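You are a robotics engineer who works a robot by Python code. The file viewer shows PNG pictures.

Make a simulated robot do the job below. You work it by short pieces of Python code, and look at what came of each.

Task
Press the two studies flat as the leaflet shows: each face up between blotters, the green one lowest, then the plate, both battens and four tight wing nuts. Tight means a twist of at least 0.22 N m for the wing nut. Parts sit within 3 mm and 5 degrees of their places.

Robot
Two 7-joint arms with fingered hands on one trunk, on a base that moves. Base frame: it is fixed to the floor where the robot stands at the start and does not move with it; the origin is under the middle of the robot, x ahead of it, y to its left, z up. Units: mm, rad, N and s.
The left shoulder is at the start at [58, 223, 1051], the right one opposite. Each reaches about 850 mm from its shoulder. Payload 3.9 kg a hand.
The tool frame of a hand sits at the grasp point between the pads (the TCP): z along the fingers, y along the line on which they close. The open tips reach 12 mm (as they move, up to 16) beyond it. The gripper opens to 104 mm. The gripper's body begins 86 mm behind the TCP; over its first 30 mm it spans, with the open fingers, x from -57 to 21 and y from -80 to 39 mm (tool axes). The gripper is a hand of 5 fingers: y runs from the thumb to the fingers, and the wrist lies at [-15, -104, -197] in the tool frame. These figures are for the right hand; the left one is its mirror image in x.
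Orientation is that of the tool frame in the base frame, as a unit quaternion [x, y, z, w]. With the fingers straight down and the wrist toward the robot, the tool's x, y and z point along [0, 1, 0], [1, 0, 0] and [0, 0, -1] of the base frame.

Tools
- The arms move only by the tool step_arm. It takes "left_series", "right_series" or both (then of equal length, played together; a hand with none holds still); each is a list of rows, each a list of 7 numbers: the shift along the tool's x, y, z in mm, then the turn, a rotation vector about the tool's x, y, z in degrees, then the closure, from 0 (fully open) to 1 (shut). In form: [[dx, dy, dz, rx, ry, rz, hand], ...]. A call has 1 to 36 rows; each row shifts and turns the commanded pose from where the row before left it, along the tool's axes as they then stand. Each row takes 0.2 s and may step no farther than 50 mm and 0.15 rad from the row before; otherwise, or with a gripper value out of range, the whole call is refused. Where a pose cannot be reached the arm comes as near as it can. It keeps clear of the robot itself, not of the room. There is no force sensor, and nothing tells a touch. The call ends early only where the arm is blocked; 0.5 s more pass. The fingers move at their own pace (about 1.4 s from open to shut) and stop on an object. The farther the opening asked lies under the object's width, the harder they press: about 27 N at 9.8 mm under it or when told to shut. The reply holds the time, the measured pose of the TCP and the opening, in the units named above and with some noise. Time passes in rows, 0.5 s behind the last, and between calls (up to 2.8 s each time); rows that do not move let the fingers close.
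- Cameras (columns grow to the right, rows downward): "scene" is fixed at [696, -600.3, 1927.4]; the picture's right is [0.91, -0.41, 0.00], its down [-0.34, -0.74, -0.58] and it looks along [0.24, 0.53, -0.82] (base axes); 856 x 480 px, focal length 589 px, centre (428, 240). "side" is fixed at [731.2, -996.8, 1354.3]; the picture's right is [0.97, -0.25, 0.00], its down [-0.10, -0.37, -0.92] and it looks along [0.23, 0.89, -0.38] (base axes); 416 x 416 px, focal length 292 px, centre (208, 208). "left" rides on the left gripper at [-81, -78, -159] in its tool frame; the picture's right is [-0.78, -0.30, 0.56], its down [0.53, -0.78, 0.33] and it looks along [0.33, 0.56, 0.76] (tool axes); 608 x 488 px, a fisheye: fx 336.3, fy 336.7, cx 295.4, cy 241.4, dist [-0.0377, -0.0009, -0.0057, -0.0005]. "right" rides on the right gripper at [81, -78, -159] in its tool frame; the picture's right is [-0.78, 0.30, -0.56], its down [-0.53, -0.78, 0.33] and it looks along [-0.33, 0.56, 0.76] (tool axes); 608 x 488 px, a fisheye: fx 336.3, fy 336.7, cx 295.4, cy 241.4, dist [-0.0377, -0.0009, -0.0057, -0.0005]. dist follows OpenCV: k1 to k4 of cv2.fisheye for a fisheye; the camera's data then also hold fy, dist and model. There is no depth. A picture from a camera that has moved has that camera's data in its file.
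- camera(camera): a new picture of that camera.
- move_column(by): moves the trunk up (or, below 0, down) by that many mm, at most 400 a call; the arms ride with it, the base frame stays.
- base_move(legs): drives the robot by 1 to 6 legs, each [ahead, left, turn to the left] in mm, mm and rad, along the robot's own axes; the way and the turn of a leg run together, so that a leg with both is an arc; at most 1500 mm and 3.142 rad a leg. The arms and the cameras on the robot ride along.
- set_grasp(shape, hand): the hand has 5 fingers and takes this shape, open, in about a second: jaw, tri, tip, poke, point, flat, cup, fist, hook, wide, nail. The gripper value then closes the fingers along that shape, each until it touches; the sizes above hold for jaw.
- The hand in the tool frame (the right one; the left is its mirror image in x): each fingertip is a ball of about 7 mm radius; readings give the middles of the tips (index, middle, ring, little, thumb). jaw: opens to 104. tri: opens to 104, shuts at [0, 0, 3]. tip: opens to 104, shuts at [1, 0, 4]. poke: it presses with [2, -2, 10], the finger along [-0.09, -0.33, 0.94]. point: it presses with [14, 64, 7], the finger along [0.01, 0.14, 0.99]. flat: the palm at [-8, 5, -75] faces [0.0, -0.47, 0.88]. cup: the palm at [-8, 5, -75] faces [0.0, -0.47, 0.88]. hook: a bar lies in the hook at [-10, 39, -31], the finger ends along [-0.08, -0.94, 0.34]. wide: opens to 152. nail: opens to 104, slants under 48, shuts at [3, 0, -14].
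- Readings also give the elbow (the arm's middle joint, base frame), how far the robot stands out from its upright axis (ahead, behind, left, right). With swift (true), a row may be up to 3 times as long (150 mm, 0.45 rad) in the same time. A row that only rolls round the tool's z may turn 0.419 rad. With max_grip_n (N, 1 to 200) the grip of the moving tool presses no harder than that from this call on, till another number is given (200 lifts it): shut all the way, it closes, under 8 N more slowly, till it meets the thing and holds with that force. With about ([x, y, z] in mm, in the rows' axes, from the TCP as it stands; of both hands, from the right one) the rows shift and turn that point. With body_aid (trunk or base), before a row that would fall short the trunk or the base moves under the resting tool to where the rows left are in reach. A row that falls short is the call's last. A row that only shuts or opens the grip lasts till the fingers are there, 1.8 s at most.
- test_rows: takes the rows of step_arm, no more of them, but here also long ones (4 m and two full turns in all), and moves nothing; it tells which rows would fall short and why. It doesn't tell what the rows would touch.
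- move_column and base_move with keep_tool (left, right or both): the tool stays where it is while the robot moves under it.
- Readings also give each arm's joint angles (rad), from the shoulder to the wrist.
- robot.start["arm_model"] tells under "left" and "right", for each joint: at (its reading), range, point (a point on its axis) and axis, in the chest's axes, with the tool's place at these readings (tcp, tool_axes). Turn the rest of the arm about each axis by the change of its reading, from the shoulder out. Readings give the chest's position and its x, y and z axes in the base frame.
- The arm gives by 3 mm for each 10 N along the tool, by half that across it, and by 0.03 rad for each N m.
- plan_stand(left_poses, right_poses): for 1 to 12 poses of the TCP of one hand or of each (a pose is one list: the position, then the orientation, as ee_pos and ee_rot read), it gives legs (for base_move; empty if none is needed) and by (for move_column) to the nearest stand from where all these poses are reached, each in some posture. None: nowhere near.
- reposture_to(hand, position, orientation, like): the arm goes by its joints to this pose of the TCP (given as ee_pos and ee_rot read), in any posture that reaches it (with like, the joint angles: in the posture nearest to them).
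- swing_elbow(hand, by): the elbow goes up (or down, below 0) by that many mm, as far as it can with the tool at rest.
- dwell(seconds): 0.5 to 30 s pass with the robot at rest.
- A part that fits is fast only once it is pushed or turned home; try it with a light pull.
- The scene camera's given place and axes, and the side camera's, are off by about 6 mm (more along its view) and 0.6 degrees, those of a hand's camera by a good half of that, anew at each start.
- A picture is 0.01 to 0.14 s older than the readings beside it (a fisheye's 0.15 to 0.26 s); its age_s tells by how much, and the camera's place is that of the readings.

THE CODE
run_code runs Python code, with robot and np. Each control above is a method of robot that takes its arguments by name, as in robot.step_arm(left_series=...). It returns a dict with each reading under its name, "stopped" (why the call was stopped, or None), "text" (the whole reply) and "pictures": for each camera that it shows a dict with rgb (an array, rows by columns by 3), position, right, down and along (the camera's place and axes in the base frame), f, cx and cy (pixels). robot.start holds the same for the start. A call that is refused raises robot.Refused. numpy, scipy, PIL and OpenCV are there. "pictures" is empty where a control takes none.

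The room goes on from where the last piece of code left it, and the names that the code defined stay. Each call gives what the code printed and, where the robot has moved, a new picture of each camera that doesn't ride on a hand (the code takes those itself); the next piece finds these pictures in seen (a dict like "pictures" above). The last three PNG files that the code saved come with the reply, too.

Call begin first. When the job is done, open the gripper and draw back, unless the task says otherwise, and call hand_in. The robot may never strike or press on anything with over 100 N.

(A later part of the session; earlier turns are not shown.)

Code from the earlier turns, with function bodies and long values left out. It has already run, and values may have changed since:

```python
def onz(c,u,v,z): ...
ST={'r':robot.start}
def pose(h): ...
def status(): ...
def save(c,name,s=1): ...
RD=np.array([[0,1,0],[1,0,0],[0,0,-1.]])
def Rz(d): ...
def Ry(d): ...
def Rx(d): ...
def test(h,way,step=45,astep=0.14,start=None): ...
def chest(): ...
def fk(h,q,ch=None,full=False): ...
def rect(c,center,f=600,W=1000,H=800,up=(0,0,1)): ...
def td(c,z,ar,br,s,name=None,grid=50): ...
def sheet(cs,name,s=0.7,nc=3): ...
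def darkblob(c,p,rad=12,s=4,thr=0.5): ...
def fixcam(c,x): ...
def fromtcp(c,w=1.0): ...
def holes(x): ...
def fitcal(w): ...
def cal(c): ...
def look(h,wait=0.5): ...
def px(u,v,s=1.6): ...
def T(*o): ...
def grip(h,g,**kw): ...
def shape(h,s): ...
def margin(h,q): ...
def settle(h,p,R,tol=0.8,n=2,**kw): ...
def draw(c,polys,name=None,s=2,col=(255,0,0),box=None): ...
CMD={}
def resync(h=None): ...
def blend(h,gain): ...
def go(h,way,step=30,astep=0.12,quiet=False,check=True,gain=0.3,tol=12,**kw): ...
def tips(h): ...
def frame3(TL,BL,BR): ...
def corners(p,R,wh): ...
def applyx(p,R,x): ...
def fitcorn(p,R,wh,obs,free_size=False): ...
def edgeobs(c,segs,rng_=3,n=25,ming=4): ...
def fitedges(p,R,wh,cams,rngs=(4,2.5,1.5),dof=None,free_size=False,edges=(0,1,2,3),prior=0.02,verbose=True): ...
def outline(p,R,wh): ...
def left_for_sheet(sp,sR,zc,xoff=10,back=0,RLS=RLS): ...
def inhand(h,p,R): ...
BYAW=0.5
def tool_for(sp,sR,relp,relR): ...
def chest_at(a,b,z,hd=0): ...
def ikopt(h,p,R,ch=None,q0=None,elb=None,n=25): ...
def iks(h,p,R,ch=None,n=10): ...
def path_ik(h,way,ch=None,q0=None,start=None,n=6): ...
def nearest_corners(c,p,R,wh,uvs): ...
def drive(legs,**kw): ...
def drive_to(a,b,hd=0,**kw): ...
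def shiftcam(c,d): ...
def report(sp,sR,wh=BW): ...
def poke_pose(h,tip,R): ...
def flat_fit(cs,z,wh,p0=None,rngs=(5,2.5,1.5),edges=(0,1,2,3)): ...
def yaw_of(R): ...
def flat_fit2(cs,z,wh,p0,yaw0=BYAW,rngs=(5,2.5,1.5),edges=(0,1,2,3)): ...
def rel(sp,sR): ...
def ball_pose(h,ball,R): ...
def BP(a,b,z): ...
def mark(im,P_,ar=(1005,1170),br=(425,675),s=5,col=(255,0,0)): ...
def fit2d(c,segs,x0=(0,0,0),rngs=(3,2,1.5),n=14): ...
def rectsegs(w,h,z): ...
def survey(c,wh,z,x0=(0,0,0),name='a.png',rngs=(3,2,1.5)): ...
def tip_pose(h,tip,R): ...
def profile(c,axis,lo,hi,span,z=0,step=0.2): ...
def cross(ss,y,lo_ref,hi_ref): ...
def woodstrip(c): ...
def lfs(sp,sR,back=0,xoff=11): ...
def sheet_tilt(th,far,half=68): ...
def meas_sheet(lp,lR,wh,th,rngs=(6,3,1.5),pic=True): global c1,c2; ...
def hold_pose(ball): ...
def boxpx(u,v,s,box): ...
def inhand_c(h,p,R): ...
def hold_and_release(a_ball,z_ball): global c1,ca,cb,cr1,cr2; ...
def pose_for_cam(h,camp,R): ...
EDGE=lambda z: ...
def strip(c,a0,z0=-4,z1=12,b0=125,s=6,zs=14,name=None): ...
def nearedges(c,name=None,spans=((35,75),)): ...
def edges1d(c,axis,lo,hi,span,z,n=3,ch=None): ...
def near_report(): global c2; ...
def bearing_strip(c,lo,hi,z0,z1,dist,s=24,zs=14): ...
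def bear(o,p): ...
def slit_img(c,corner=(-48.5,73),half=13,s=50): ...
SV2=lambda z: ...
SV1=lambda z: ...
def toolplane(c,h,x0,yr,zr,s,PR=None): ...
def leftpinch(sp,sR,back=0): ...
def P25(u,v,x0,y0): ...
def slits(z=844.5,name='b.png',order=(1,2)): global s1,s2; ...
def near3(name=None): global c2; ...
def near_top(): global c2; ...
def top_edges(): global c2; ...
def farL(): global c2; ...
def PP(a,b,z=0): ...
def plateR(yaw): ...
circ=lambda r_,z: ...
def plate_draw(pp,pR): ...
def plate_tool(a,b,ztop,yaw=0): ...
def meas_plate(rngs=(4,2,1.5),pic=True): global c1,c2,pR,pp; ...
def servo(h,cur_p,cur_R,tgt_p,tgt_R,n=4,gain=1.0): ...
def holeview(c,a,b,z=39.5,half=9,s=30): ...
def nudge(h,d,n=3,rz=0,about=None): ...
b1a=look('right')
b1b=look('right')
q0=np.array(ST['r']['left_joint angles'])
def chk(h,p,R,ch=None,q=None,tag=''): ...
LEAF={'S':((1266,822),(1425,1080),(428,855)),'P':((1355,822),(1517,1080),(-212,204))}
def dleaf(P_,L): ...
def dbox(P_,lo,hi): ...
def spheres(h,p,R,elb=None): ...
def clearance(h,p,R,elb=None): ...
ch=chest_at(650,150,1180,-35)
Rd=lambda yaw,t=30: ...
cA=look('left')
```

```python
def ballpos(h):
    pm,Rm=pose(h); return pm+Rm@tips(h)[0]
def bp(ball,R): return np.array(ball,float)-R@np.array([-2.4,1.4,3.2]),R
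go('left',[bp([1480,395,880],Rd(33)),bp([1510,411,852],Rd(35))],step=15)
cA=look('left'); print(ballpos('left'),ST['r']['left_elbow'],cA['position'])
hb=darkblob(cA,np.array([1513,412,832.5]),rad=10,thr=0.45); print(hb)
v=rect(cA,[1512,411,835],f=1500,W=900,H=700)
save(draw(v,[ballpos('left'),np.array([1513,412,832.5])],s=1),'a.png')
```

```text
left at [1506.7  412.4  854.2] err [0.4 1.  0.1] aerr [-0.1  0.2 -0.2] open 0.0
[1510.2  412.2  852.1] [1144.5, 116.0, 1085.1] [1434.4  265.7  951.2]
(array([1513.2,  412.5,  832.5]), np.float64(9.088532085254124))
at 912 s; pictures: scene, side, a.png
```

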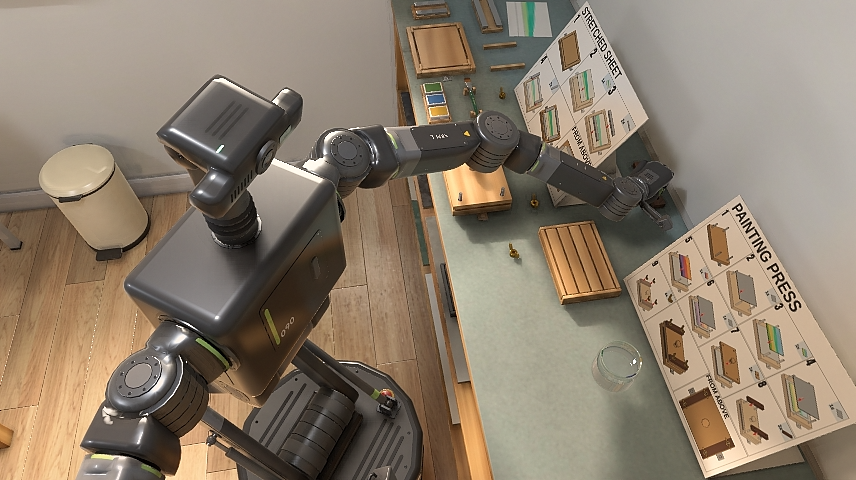

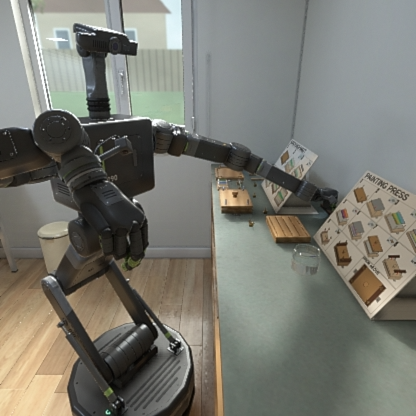

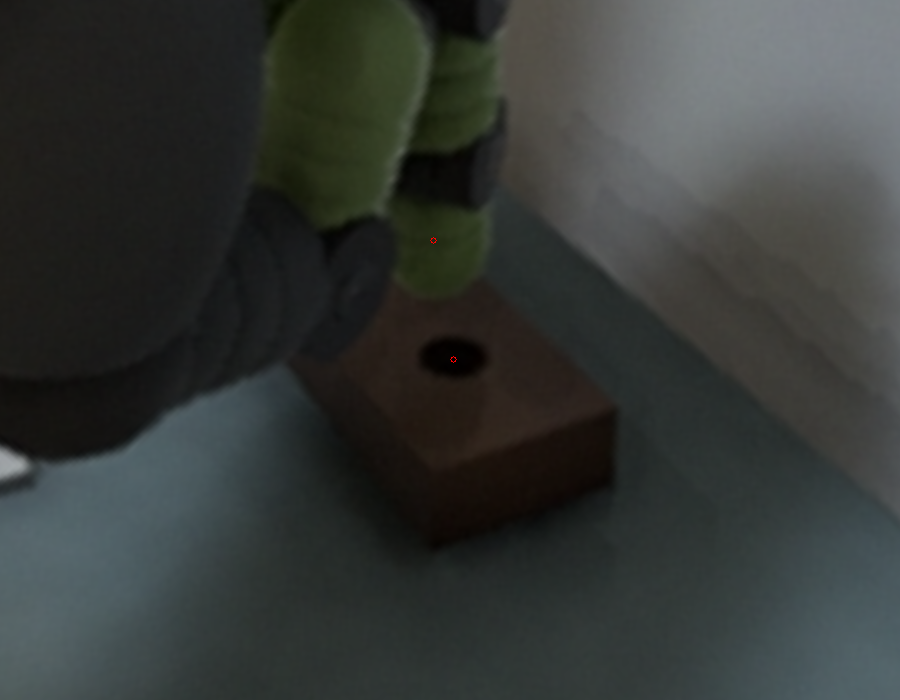

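```python
go('left',[bp([1512.5,412,841],Rd(35))],step=5)
go('left',[bp([1512.5,412,836],Rd(35))+(None,4)],gain=0); print(ballpos('left'),tips('left')[0])
cA=look('left')
go('left',[bp([1511,387,836],Rd(25))],step=5,astep=0.04,gain=0); print(ballpos('left'),tips('left')[0])
cB=look('left')
save(np.hstack([rect(c,[1511,400,835],f=1300,W=800,H=700)['rgb'] for c in (cA,cB)]),'a.png')
```

```text
left at [1509.3  411.1  842.8] err [ 0.5 -1.2 -0.3] aerr [-0.2  0.1 -0.1] open 0.0
left at [1510.6  410.7  840. ] err [ 1.7 -1.6  1.9] aerr [ 0.  -0.2  0.2] open 0.0
[1512.6  410.3  837.3] [-1.5 -0.1  3.1]
left at [1509.4  388.6  840.8] err [1.9 0.7 2.7] aerr [-0.  -0.5  0.2] open 0.0
[1514.7  389.2  839. ] [-1.8  3.5  4.1]
at 916 s; pictures: scene, side, a.png
```

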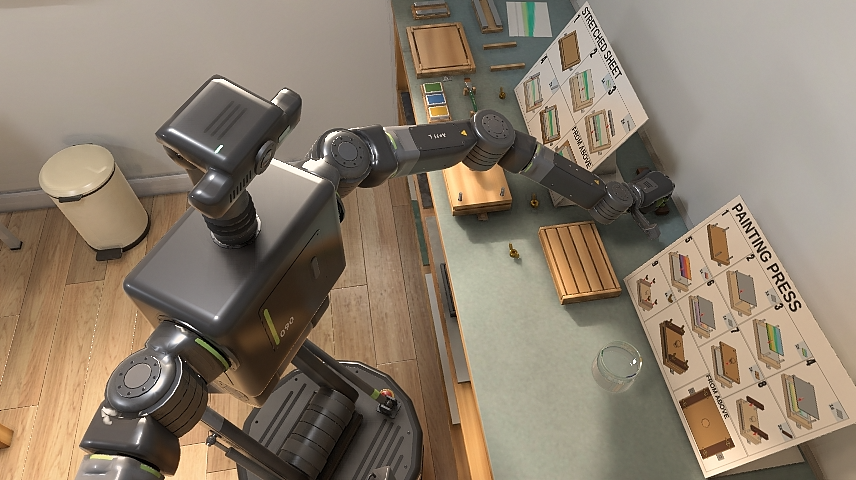

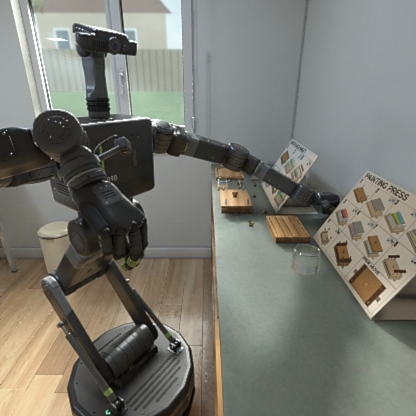

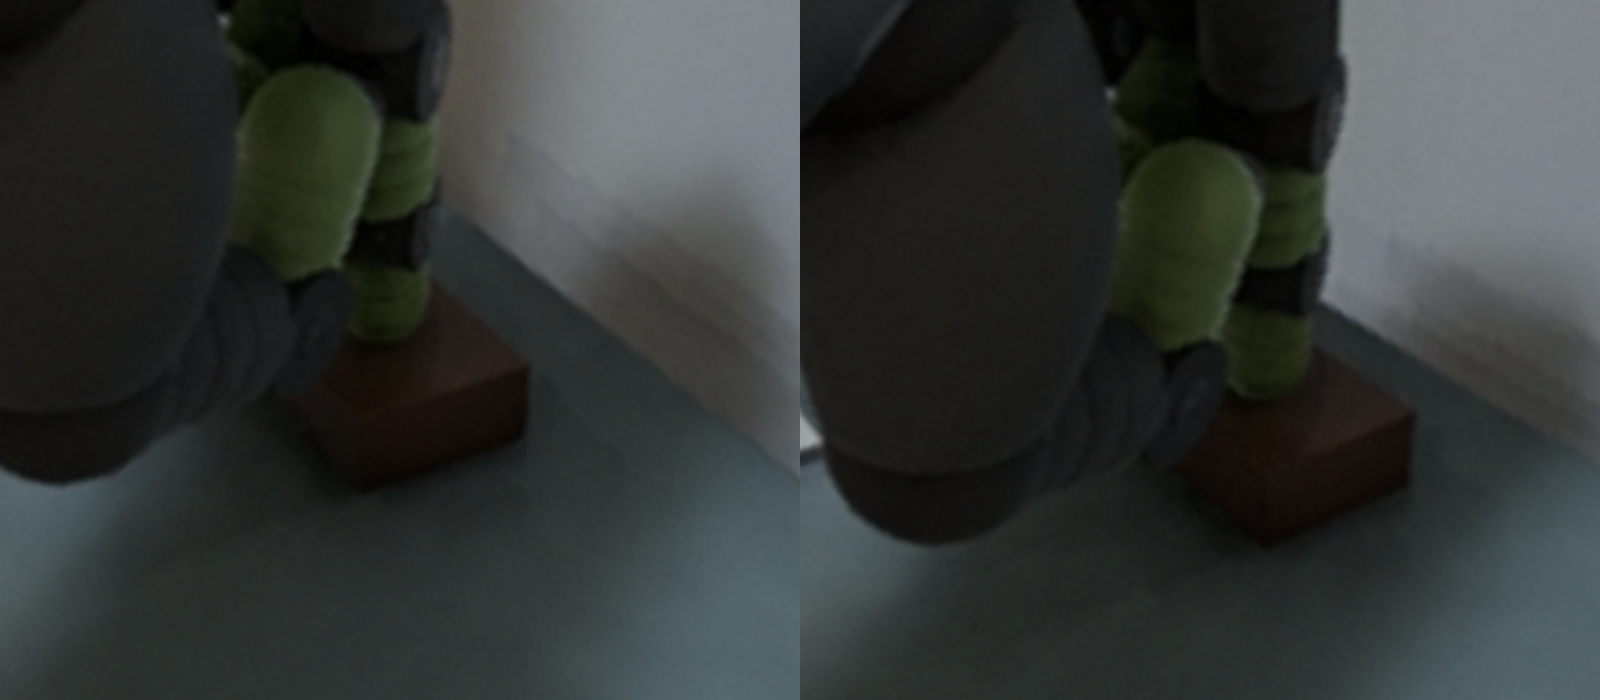

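```python
go('left',[bp([1508,345,836.5],Rd(11))],step=6,astep=0.04,gain=0); print(ballpos('left'),tips('left')[0])
cA=look('left')
save(td(cA,832.5,(1400,1580),(240,520),3.5,grid=20),'a.png')
```

```text
left at [1505.9  347.1  841.5] err [1.1 0.3 2.9] aerr [ 0.  -0.4  0.4] open 0.0
[1505.7  343.6  838.9] [-3.4 -2.   1.8]
at 919 s; pictures: scene, side, a.png
```

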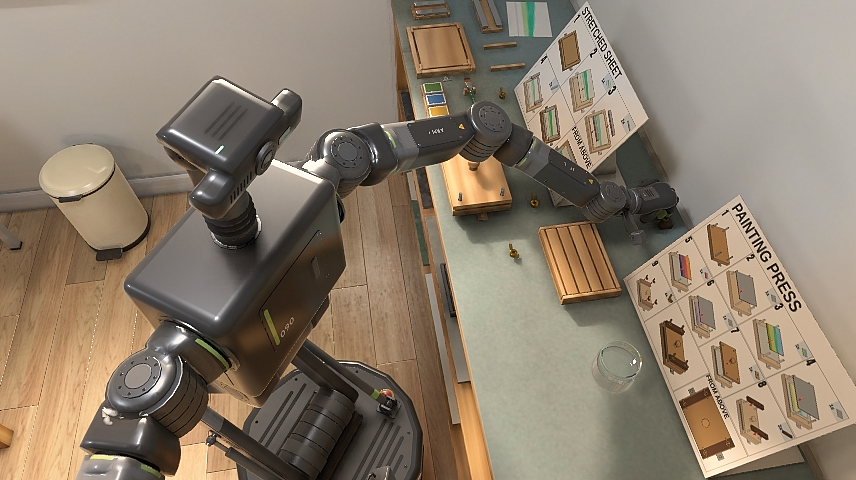

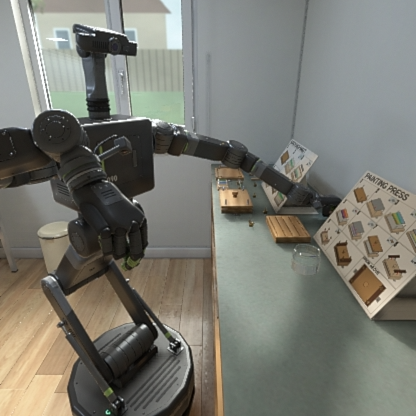

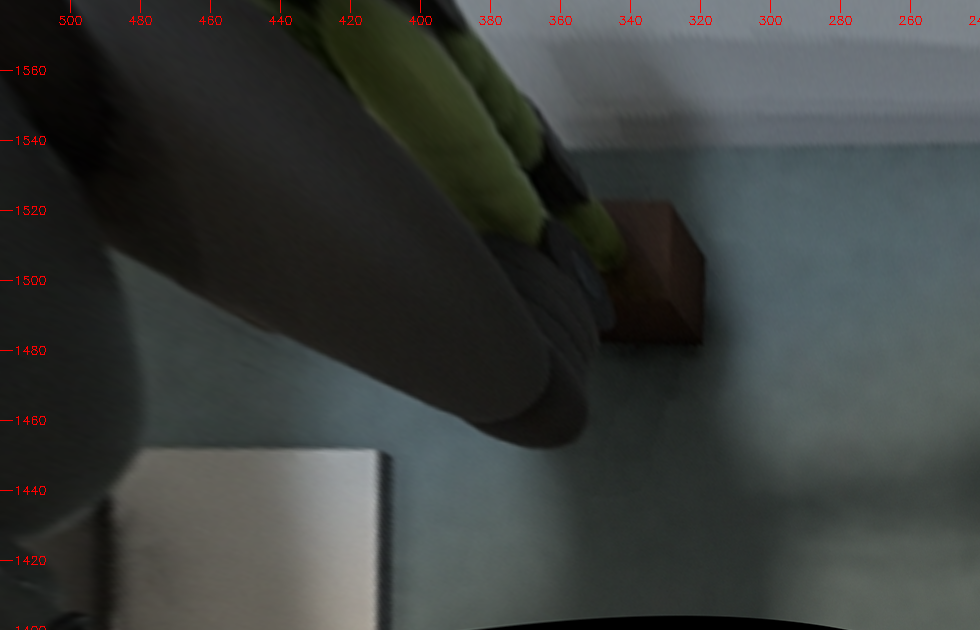

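```python
go('left',[bp([1503,300,836.5],Rd(-1)),bp([1492,262,836.5],Rd(-12))],step=6,astep=0.04,gain=0); print(ballpos('left'),tips('left')[0])
go('left',[bp([1491,262,850],Rd(-12)),bp([1440,330,930],Rd(0,15))],step=15)
cA=look('left')
save(td(cA,832.5,(1340,1580),(190,470),3.5,grid=20),'a.png'); print(cA['position'])
```

```text
left at [1490.9  265.7  840.2] err [1.1 0.7 1.6] aerr [ 0.1 -0.6  0.4] open 0.0
[1490.9  263.7  837.2] [-1.9 -1.1  2.8]
left at [1438.1  331.8  932.4] err [ 0.3 -0.6 -0.3] aerr [ 0.  -0.2  0. ] open 0.0
[1323.9  252.  1062.4]
at 926 s; pictures: scene, side, a.png
```

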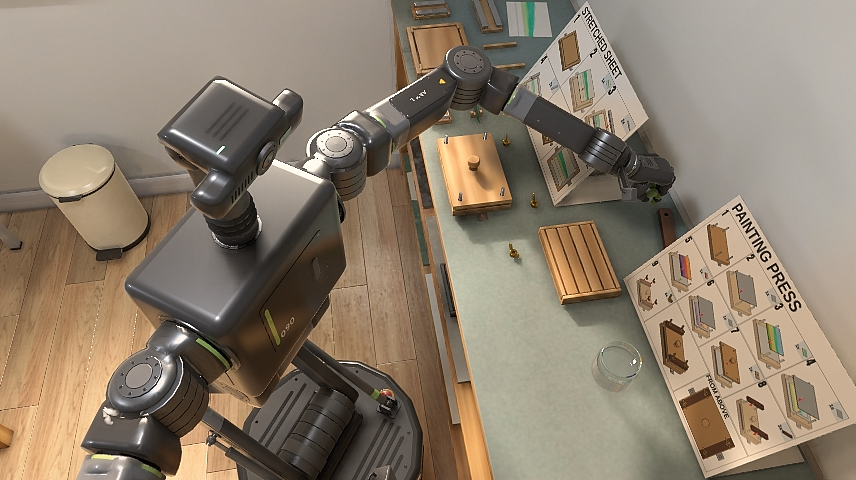

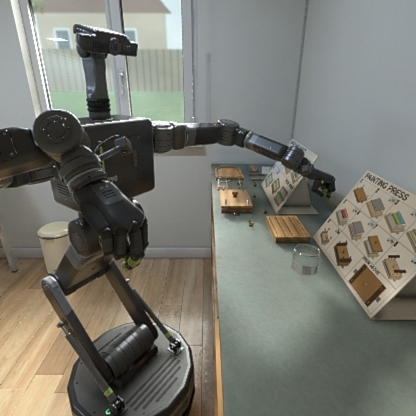

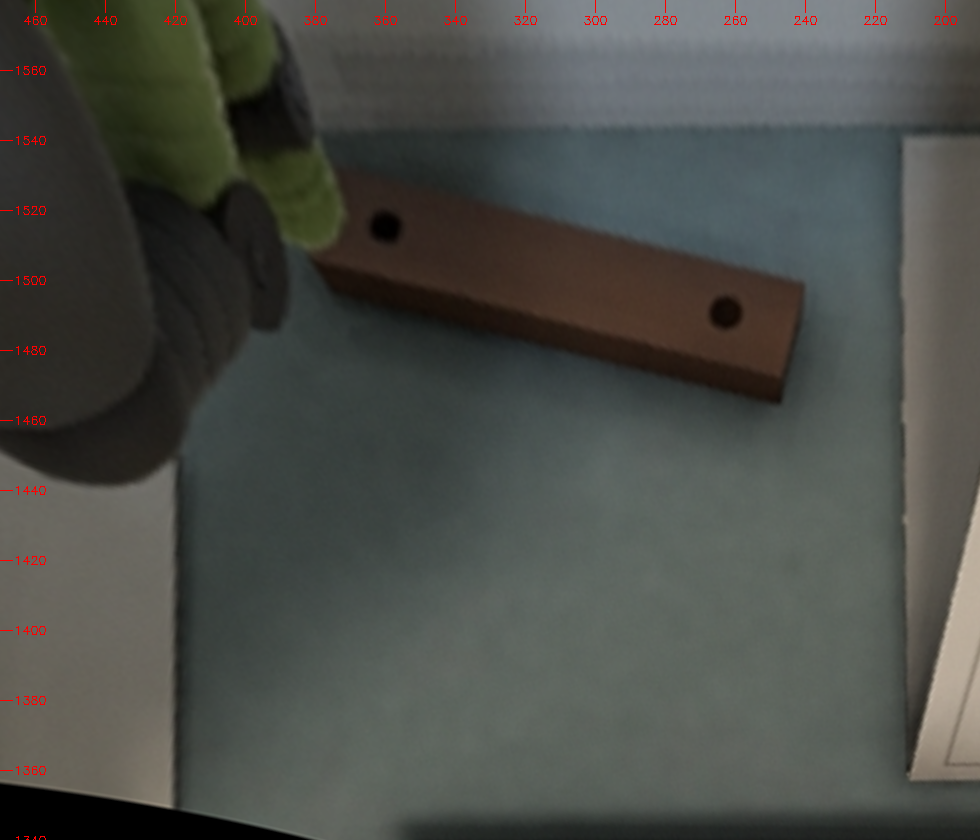

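```python
hl=darkblob(cA,np.array([1515,360,832.5]),rad=10,thr=0.45)[0]; hr=darkblob(cA,np.array([1491,263,832.5]),rad=10,thr=0.5)[0]; print(hl,hr)
cen=(hl+hr)/2; u=(hl-hr)/np.linalg.norm(hl-hr); n_=np.array([u[1],-u[0],0]); print(cen,u,n_)
st=cen+5*u+24*n_; print(st)
R_=Rd(0); print(clearance('left',*bp([st[0],st[1],831.5],R_)), clearance('left',*bp([st[0]-75,st[1]+8,831.5],Rd(0,20))))
go('left',[bp([st[0]-10,st[1],870],R_),bp([st[0],st[1],850],R_)],step=15)
go('left',[bp([st[0],st[1],831.5],R_)],step=5)
cA=look('left')
go('left',[bp([st[0]-40,st[1]+6,831.5],Rd(0,25))],step=6,gain=0)
cB=look('left')
save(np.hstack([td(c,832.5,(1380,1580),(190,430),3.5,grid=20) for c in (cA,cB)]),'a.png')
```

```text
[1515.3  359.9  832.5] [1490.7  262.8  832.5]
[1503.   311.4  832.5] [0.2 1.  0. ] [ 1.  -0.2  0. ]
[1527.5  310.3  832.5]
[(12, 'cam', 'P'), (23, 'knuck', 'wall'), (26, 'knuck', 'wall')] [(41, 'thumbb', 'rack'), (42, 'thumbb', 'table'), (50, 'cuff', 'S')]
left at [1524.8  311.9  851.3] err [ 0.1 -0.8 -0.8] aerr [ 0.3  0.2 -0.1] open 0.0
left at [1525.1  313.   834.1] err [0.4 0.3 0.5] aerr [ 0.1 -0.4  0.5] open 0.0
left at [1484.9  317.4  835.3] err [ 0.  -1.3  1.5] aerr [0.1 0.1 0.1] open 0.0
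at 933 s; pictures: scene, side, a.png
```

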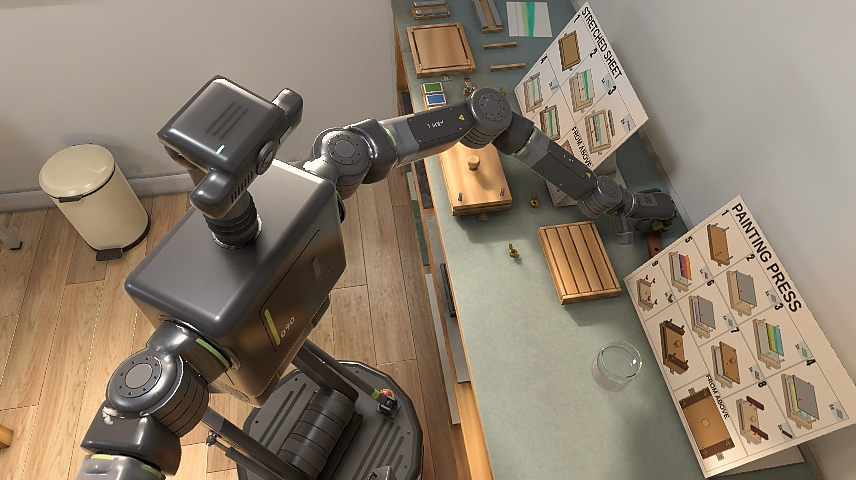

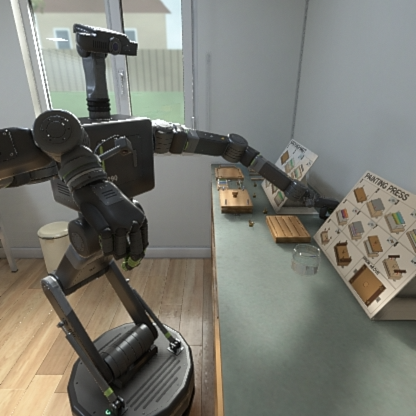

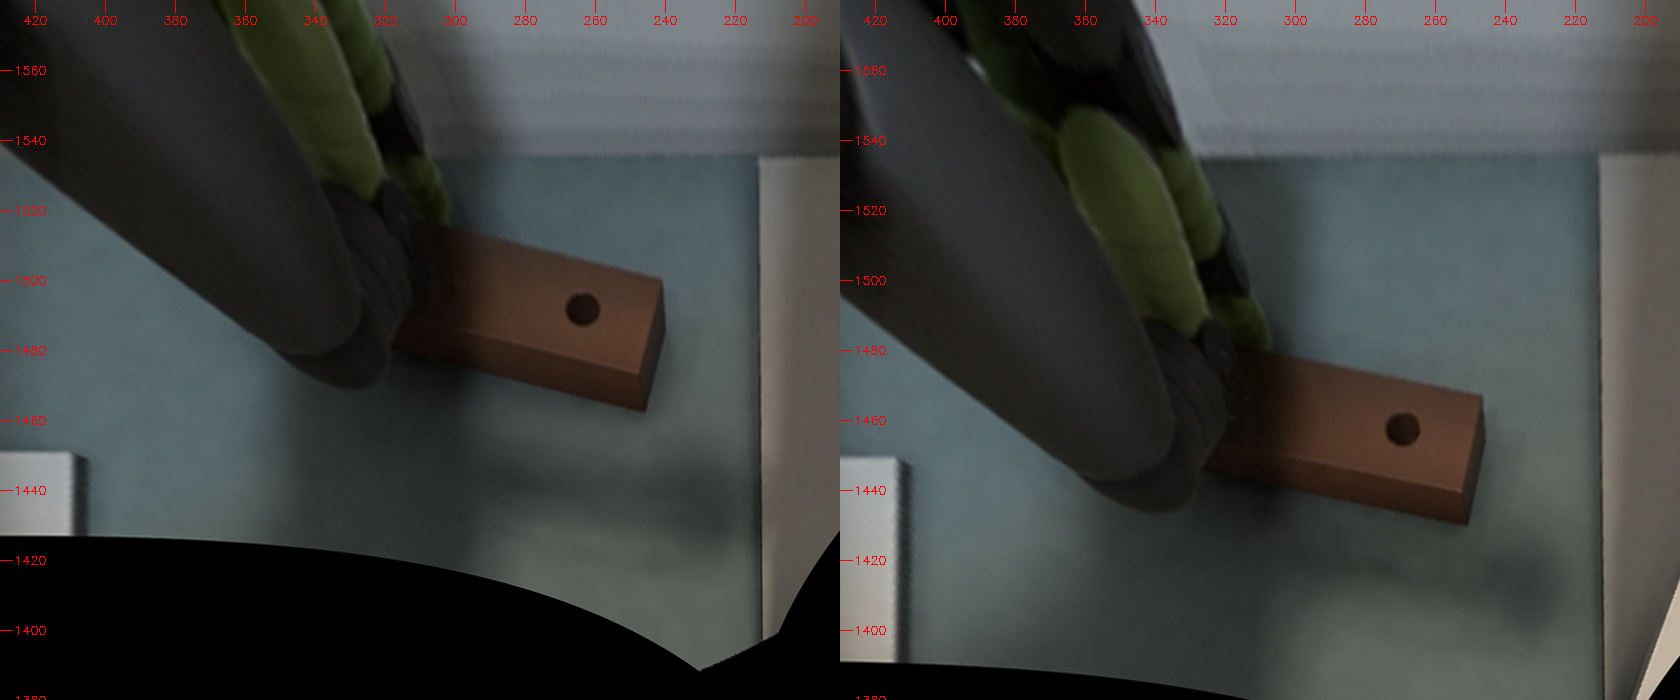

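```python
p0=st+[-40,6,0]
go('left',[bp([p0[0]+6,p0[1],831.5],Rd(3,22)),bp([p0[0]+9,p0[1]+20,831.5],Rd(6,22))],step=10,gain=0,quiet=True)
go('left',[bp([p0[0]-32,p0[1]+16,831.5],Rd(4,18))],step=6,gain=0)
go('left',[bp([p0[0]-28,p0[1]+16,850],Rd(4,18)),bp([1420,360,930],Rd(10,10))],step=15)
cA=look('left')
save(td(cA,832.5,(1340,1580),(190,470),3.5,grid=20),'a.png'); print(cA['position'])
```

```text
left at [1453.4  334.3  834.7] err [ 0.4 -0.3  0.6] aerr [-0.1  0.1 -0.1] open 0.0
left at [1417.8  363.   934. ] err [0.1 1.  1.1] aerr [-0.2 -0.1 -0.1] open 0.0
[1330.7  268.2 1074. ]
at 939 s; pictures: scene, side, a.png
```

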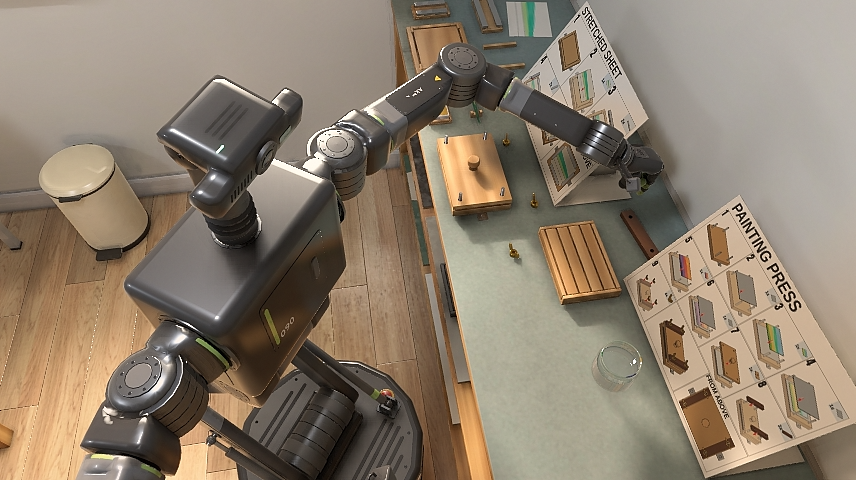

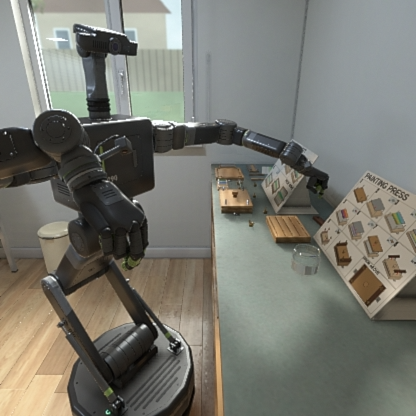

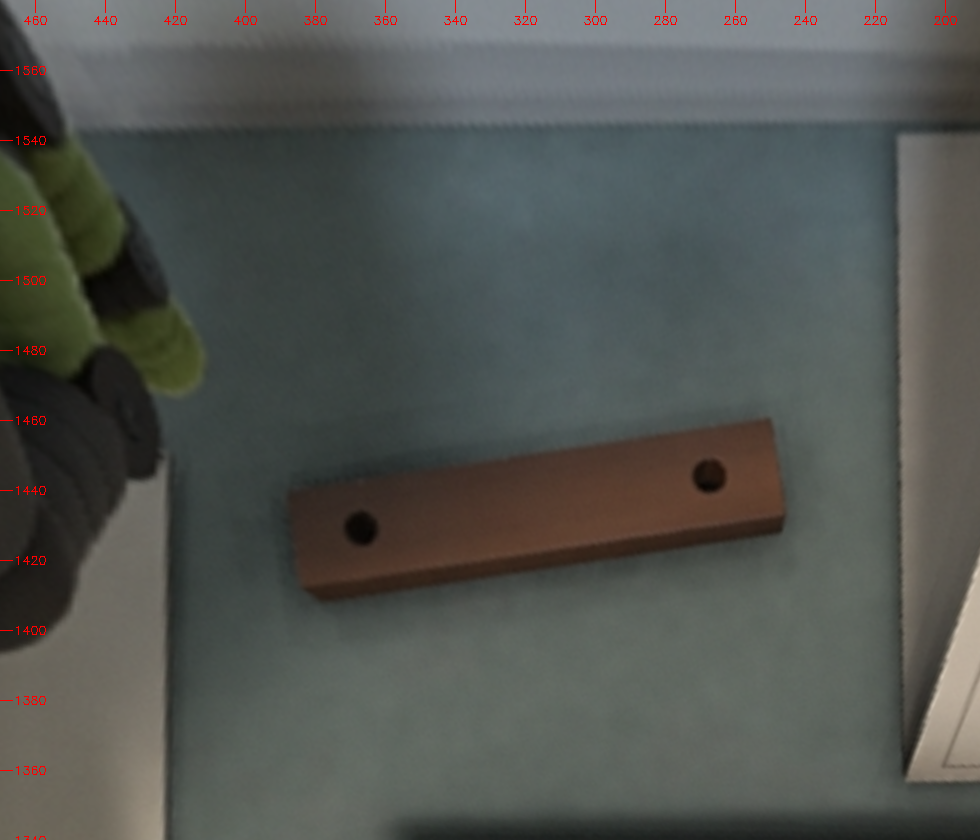

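```python
hl=darkblob(cA,np.array([1429,367,832.5]),rad=10,thr=0.45)[0]; hr=darkblob(cA,np.array([1444,267.5,832.5]),rad=10,thr=0.5)[0]; print(hl,hr)
cen=(hl+hr)/2; u=(hl-hr)/np.linalg.norm(hl-hr); yaw1=np.degrees(np.arctan2(-u[0],u[1])); print(cen,yaw1)
RG=Rz(yaw1)@RD
print(clearance('left',cen+[0,0,1.5],RG),clearance('left',cen+[0,0,70],RG))
go('left',[(cen+[-10,0,80],RG)])
shape('left','tri')
go('left',[(cen+[0,0,40],RG,0.54,4)])
cA=look('left'); print(tips('left'))
TW=(140,28)
def batR(yaw): return plateR(yaw)
bp_,bR_,wh=fitedges(cen,batR(yaw1),TW,[cA],dof=[1,1,0,0,0,1],rngs=(2,1.5)); print(bp_,np.degrees(np.arctan2(-bR_[1,1],-bR_[0,1])))
def bat_draw(pp,pR): return [outline(pp,pR,TW)]+[[pp+pR@np.array([x+4.7*np.cos(t),4.7*np.sin(t),0]) for t in np.linspace(0,2*np.pi,13)] for x in (50,-50)]
save(draw(cA,bat_draw(bp_,bR_),s=2),'a.png')
```

```text
[1429.1  367.   832.5] [1444.   267.5  832.5]
[1436.5  317.2  832.5] 8.520378446107744
[(44, 'cam', 'P'), (58, 'thumbb', 'rack'), (60, 'thumbb', 'table')] [(59, 'palm', 'S'), (65, 'cuff', 'S'), (72, 'knuck', 'wall')]
left at [1427.5  315.6  912.3] err [ 0.9 -1.7 -0.2] aerr [ 0.  -0.2  0.3] open 0.0
left at [1435.5  317.   872. ] err [-1.1 -0.2 -0.5] aerr [-0.1 -0.1 -0.2] open 50.0
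[[ -8.1  29.7   4.4]
 [  9.4  30.3   4.3]
 [ 25.3  -6.4 -54.7]
 [ 36.8  -7.2 -62.7]
 [  0.4 -29.9   2.5]]
inliers per edge [[13, 17, 19, 0]] med 0.15 size [140.  28.]
[1436.   317.   832.5] 8.750158756096077
at 943 s; pictures: scene, side, a.png
```

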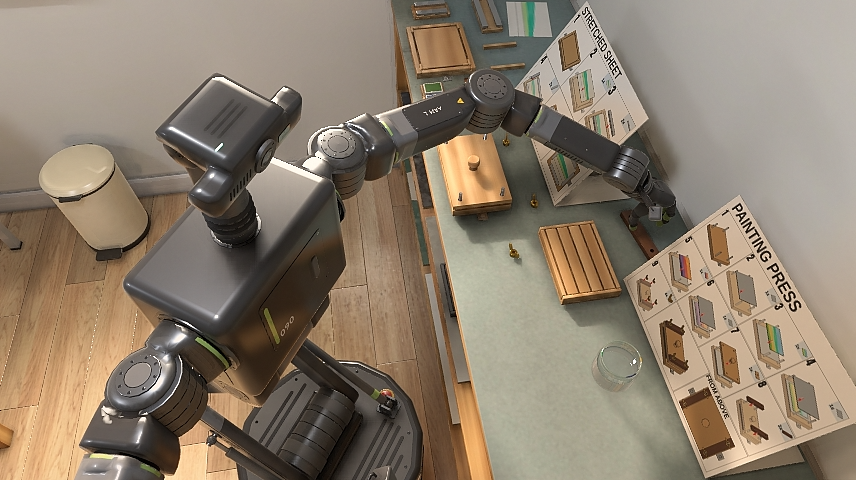

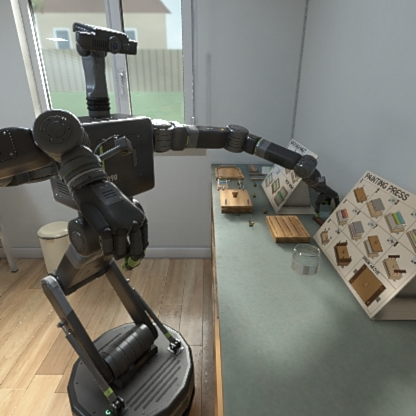

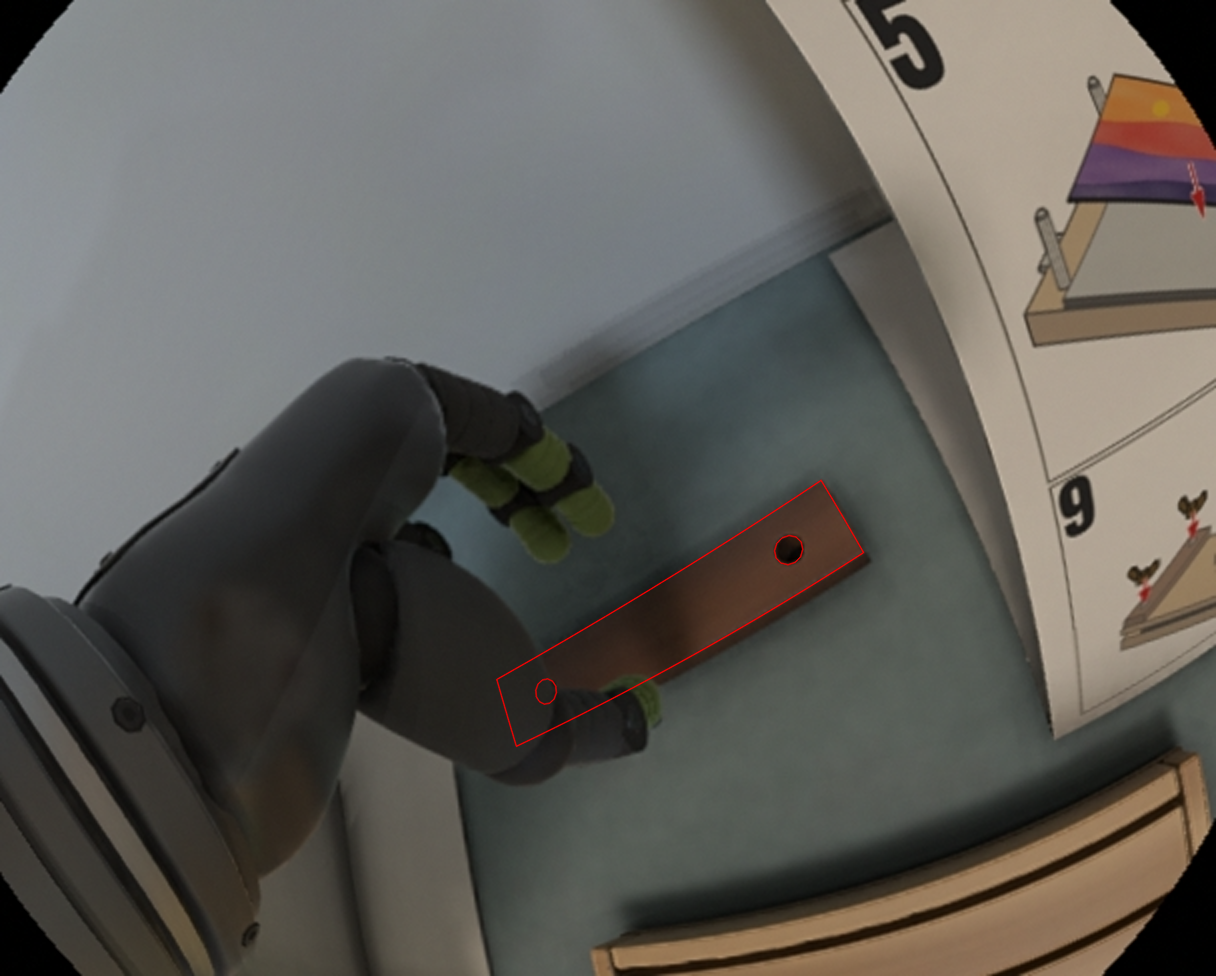

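```python
RG=Rz(8.7)@Ry(-1.5)@RD
go('left',[([1436.3,317,843],RG)],step=12)
go('left',[([1436.3,317,833.5],RG,None,5)],gain=0); pm,Rm=pose('left'); print(np.round(pm+tips('left')[[0,1,4]]@Rm.T,1))
r=grip('left',1.0,max_grip_n=15); pm,Rm=pose('left'); print(r['left_opening'],np.round(pm+tips('left')[[0,1,4]]@Rm.T,1))
cA=look('left')
nudge('left',[0,0,8],n=3); nudge('left',[0,0,20],n=3)
cB=look('left'); print(ST['r']['left_opening'],tips('left'))
pm,Rm=pose('left')
save(np.hstack([draw(cA,bat_draw(bp_,bR_),s=2.5,box=(230,170,530,420)),draw(cB,bat_draw(bp_+[0,0,28],bR_),s=2.5,box=(230,170,530,420))]),'a.png')
```

```text
left at [1435.4  317.5  843.5] err [-0.9  0.5  0.5] aerr [-0.1  0.  -0.3] open 46.9
left at [1436.7  316.3  833.1] err [ 0.4 -0.7 -0.4] aerr [-0.1  0.  -0.3] open 46.9
[[1469.1  311.9  830.5]
 [1465.4  329.9  829.6]
 [1407.1  312.3  829.8]]
22.9 [[1455.9  310.7  829.8]
 [1453.   327.2  830.4]
 [1416.4  313.5  829.4]]
22.2 [[ -8.5  18.    3.8]
 [  8.3  17.6   3.1]
 [ 24.9  -5.4 -65. ]
 [ 37.   -5.5 -71. ]
 [  0.1 -20.7   3.2]]
at 951 s; pictures: scene, side, a.png
```

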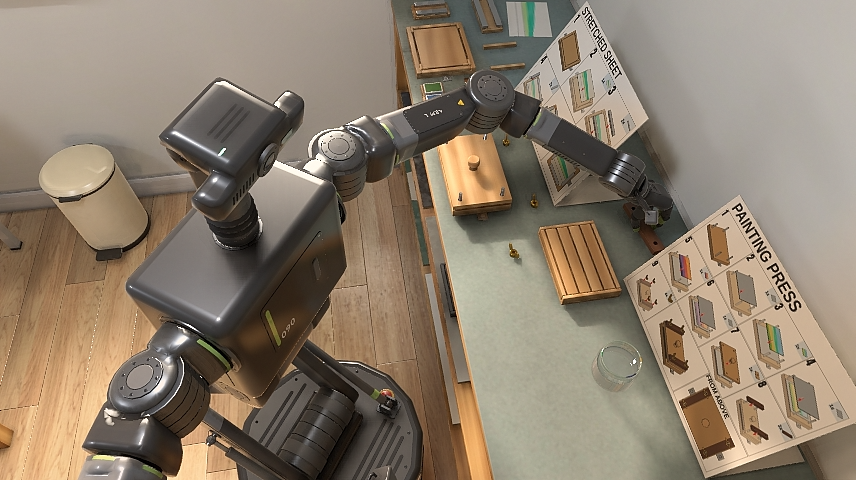

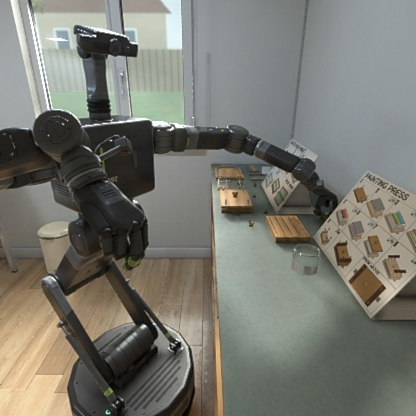

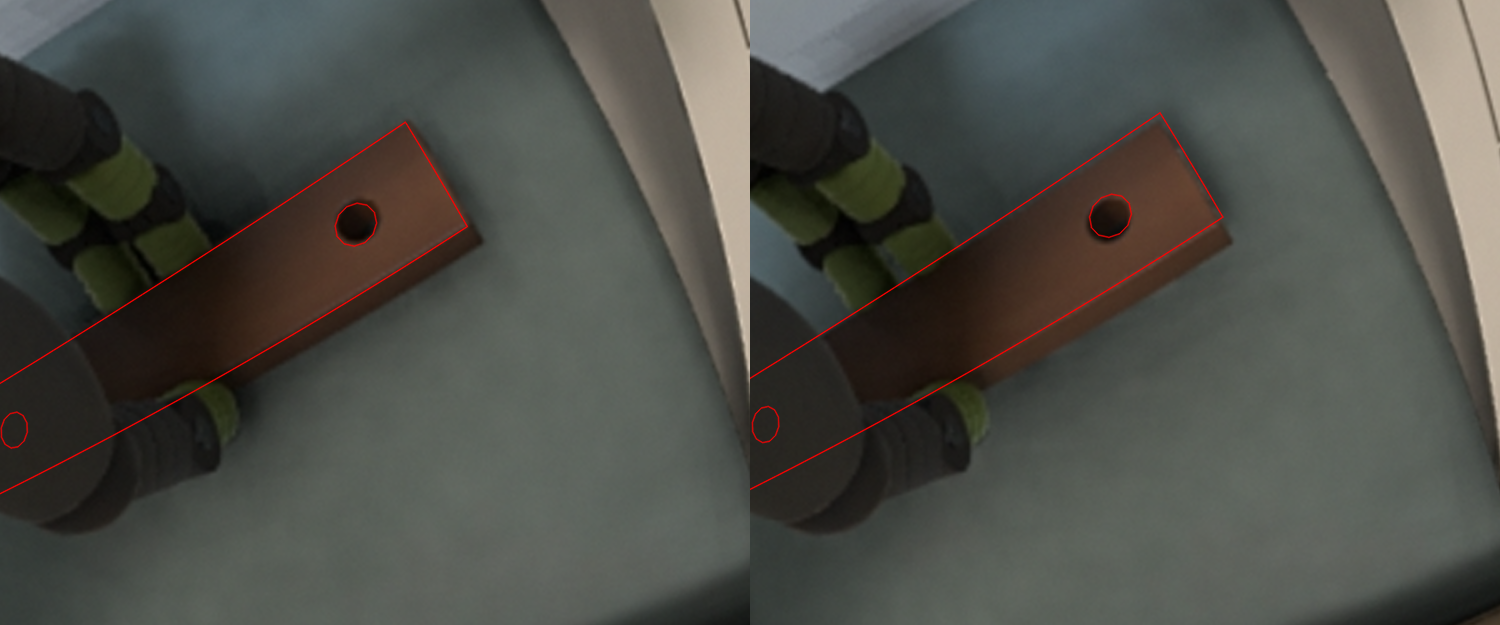

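```python
pm,Rm=pose('left'); tp,tR=inhand('left',bp_+[0,0,27.5],bR_); print(tp,np.round(tR,2))
go('left',[([1420,315,920],RG),([1300,300,990],RD),([1200,170,1030],Rz(-34)@RD)],step=20,astep=0.1)
drive_to(580,150,0); drive_to(570,440,0)
status()
cA=look('left'); pm,Rm=pose('left')
save(draw(cA,bat_draw(pm+Rm@tp,Rm@tR),s=1.6),'a.png')
```

```text
[-1.4 -0.7 -0.2] [[ 1. -0. -0.]
 [-0. -1.  0.]
 [-0. -0. -1.]]
left at [1199.4  170.5 1030.8] err [-0.6  0.5  0.8] aerr [ 0.1 -0.1 -0. ] open 22.2
robot [578.3 136.6] 0.001
robot [572.5 431.5] -0.005
t 960.5 robotT [572.5 431.5] hd -0.005 chest [ 548.2  437.6 1185. ] pitch 1.8 travel [-300.0, 92.0]
left [1008.2  788.1 1029.7] y [1.0, 0.005, 0.002] z [0.002, -0.001, -1.0] open 22.2 tri q [1.63, 1.41, -1.45, 2.11, 1.22, -1.21, 0.76] elb [ 660.6  981.6 1187.7]
right [ 997.6  146.5 1079.2] y [1.0, -0.0, 0.003] z [0.003, 0.0, -1.0] open 0.0 tri q [1.76, 1.27, -1.42, 2.18, -1.87, 1.4, -2.22] elb [ 702.7  -94.6 1205.6]
at 961 s; pictures: scene, side, a.png
```

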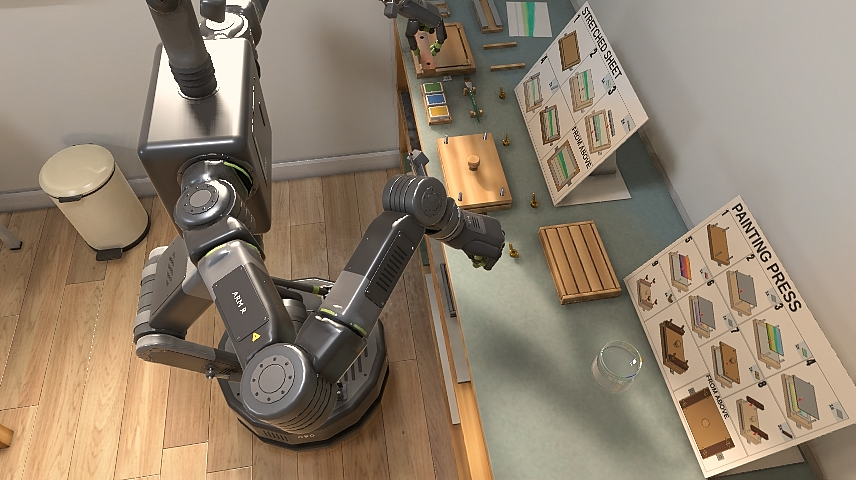

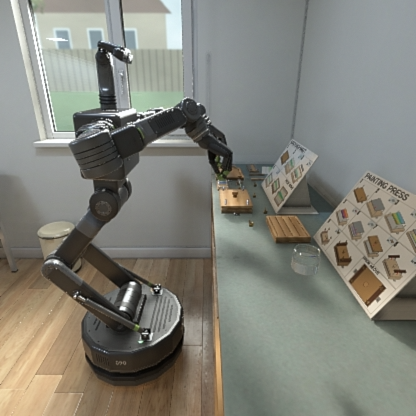

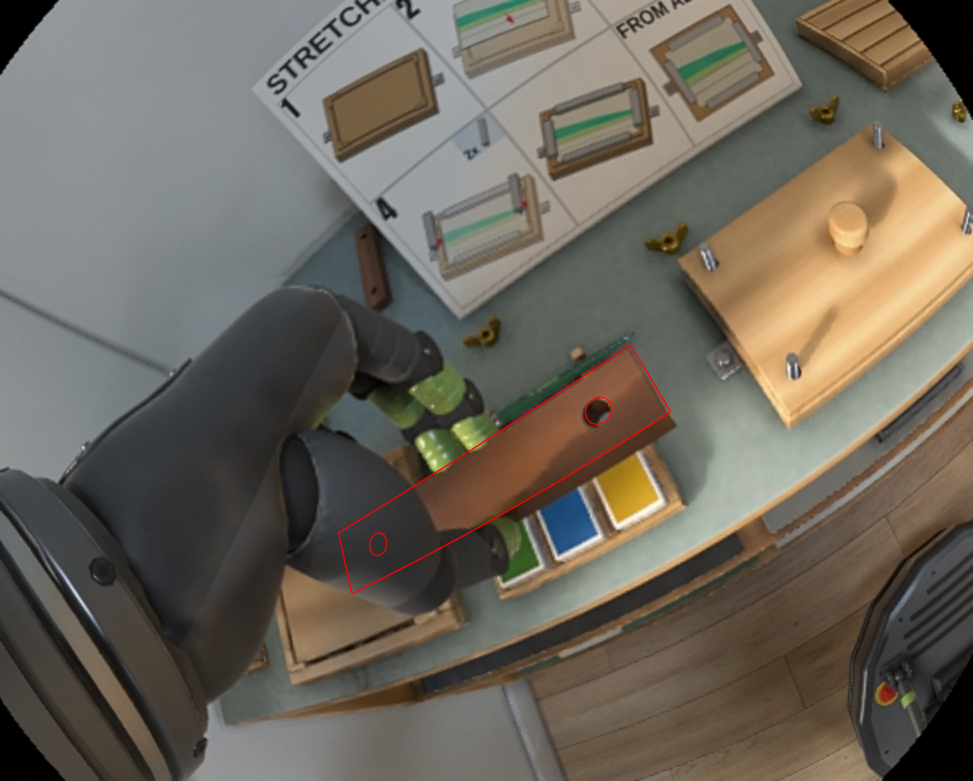

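```python
def bat_tool(a,b,ztop,yaw=0): return tool_for(BP(a,b,ztop),batR(BYAW-90+yaw),tp,tR)
w=bat_tool(0,-60,85)
go('left',[([1060,680,1000],Rz(-45)@RD),(w[0]+[0,30,40],w[1]),w],step=25,astep=0.1)
RV=Rz(20)@Rx(20)@Ry(-5)@RD
VR=pose_for_cam('right',[1030,345,1030],RV); print(VR, RV@np.array([-0.33,0.56,0.76]))
test('right',[([1050,230,1020],RD),VR],start=CMD['right']);
```

```text
left at [1090.   488.4  923.2] err [-0.2 -0.  -1.1] aerr [ 0.2 -0.   0.2] open 21.8
(array([1120.6,  348.8,  862.7]), array([[-0.3,  0.9, -0. ],
       [ 0.9,  0.3,  0.3],
       [ 0.3,  0.1, -0.9]])) [ 0.6  0.1 -0.8]
every row is in reach
right fingertips at the last pose, as now bent (base frame): [[1177.0, 56.0, 863.0], [1175.0, 38.0, 856.0], [1168.0, -2.0, 915.0], [1167.0, -15.0, 916.0], [1175.0, 46.0, 862.0]]
at 966 s; pictures: scene, side
```

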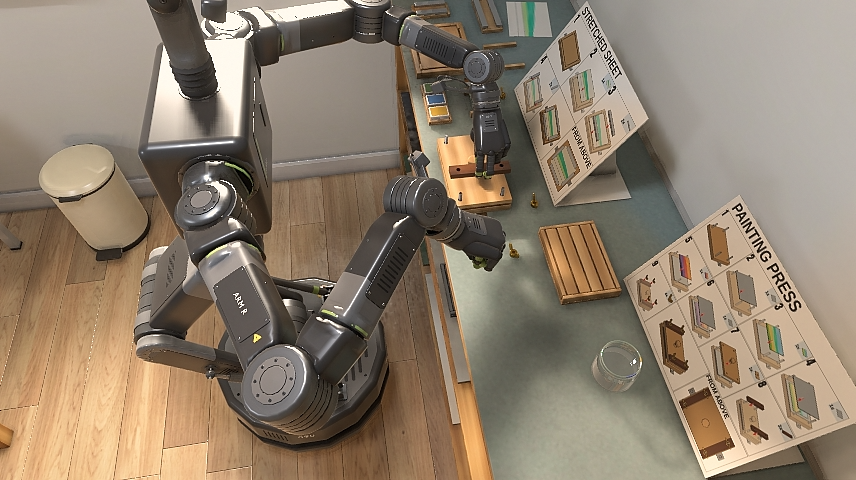

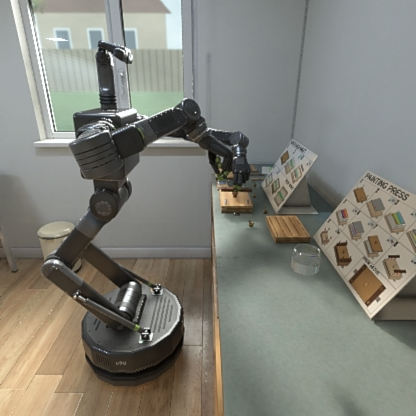

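```python
VR=pose_for_cam('right',[1035,350,1055],RV)
go('right',[([1050,230,1020],RD),VR])
c1=look('right'); c2=look('left',0)
ZB=41.5
def bolt_draw(): return [[BP(a+3.3*np.cos(t),b+3.3*np.sin(t),ZB) for t in np.linspace(0,2*np.pi,13)] for a in (50,-50) for b in (93,-93)]
pm,Rm=pose('left'); bp_,bR_=pm+Rm@tp,Rm@tR
save(np.hstack([draw(c,bat_draw(bp_,bR_)+bolt_draw(),s=1.6) for c in (c1,c2)]),'a.png')
def zoom(c,P_,half=9,s=22,polys=()):
    d=np.linalg.norm(np.array(c['position'])-P_); v=rect(c,P_,f=s*d,W=int(2*half*s),H=int(2*half*s),up=(1,0,0.3))
    v['rgb']=np.clip((v['rgb'].astype(float)/255)**0.75*255,0,255).astype(np.uint8)
    return draw(v,polys,s=1)
save(np.hstack([zoom(c,BP(a,-93,ZB),polys=bolt_draw()) for c in (c1,c2) for a in (50,-50)]),'b.png')
```

```text
right at [1125.8  356.4  885.1] err [ 0.3  2.6 -2.6] aerr [-0.2  0.2 -0.1] open 0.0
at 969 s; pictures: scene, side, a.png, b.png
```

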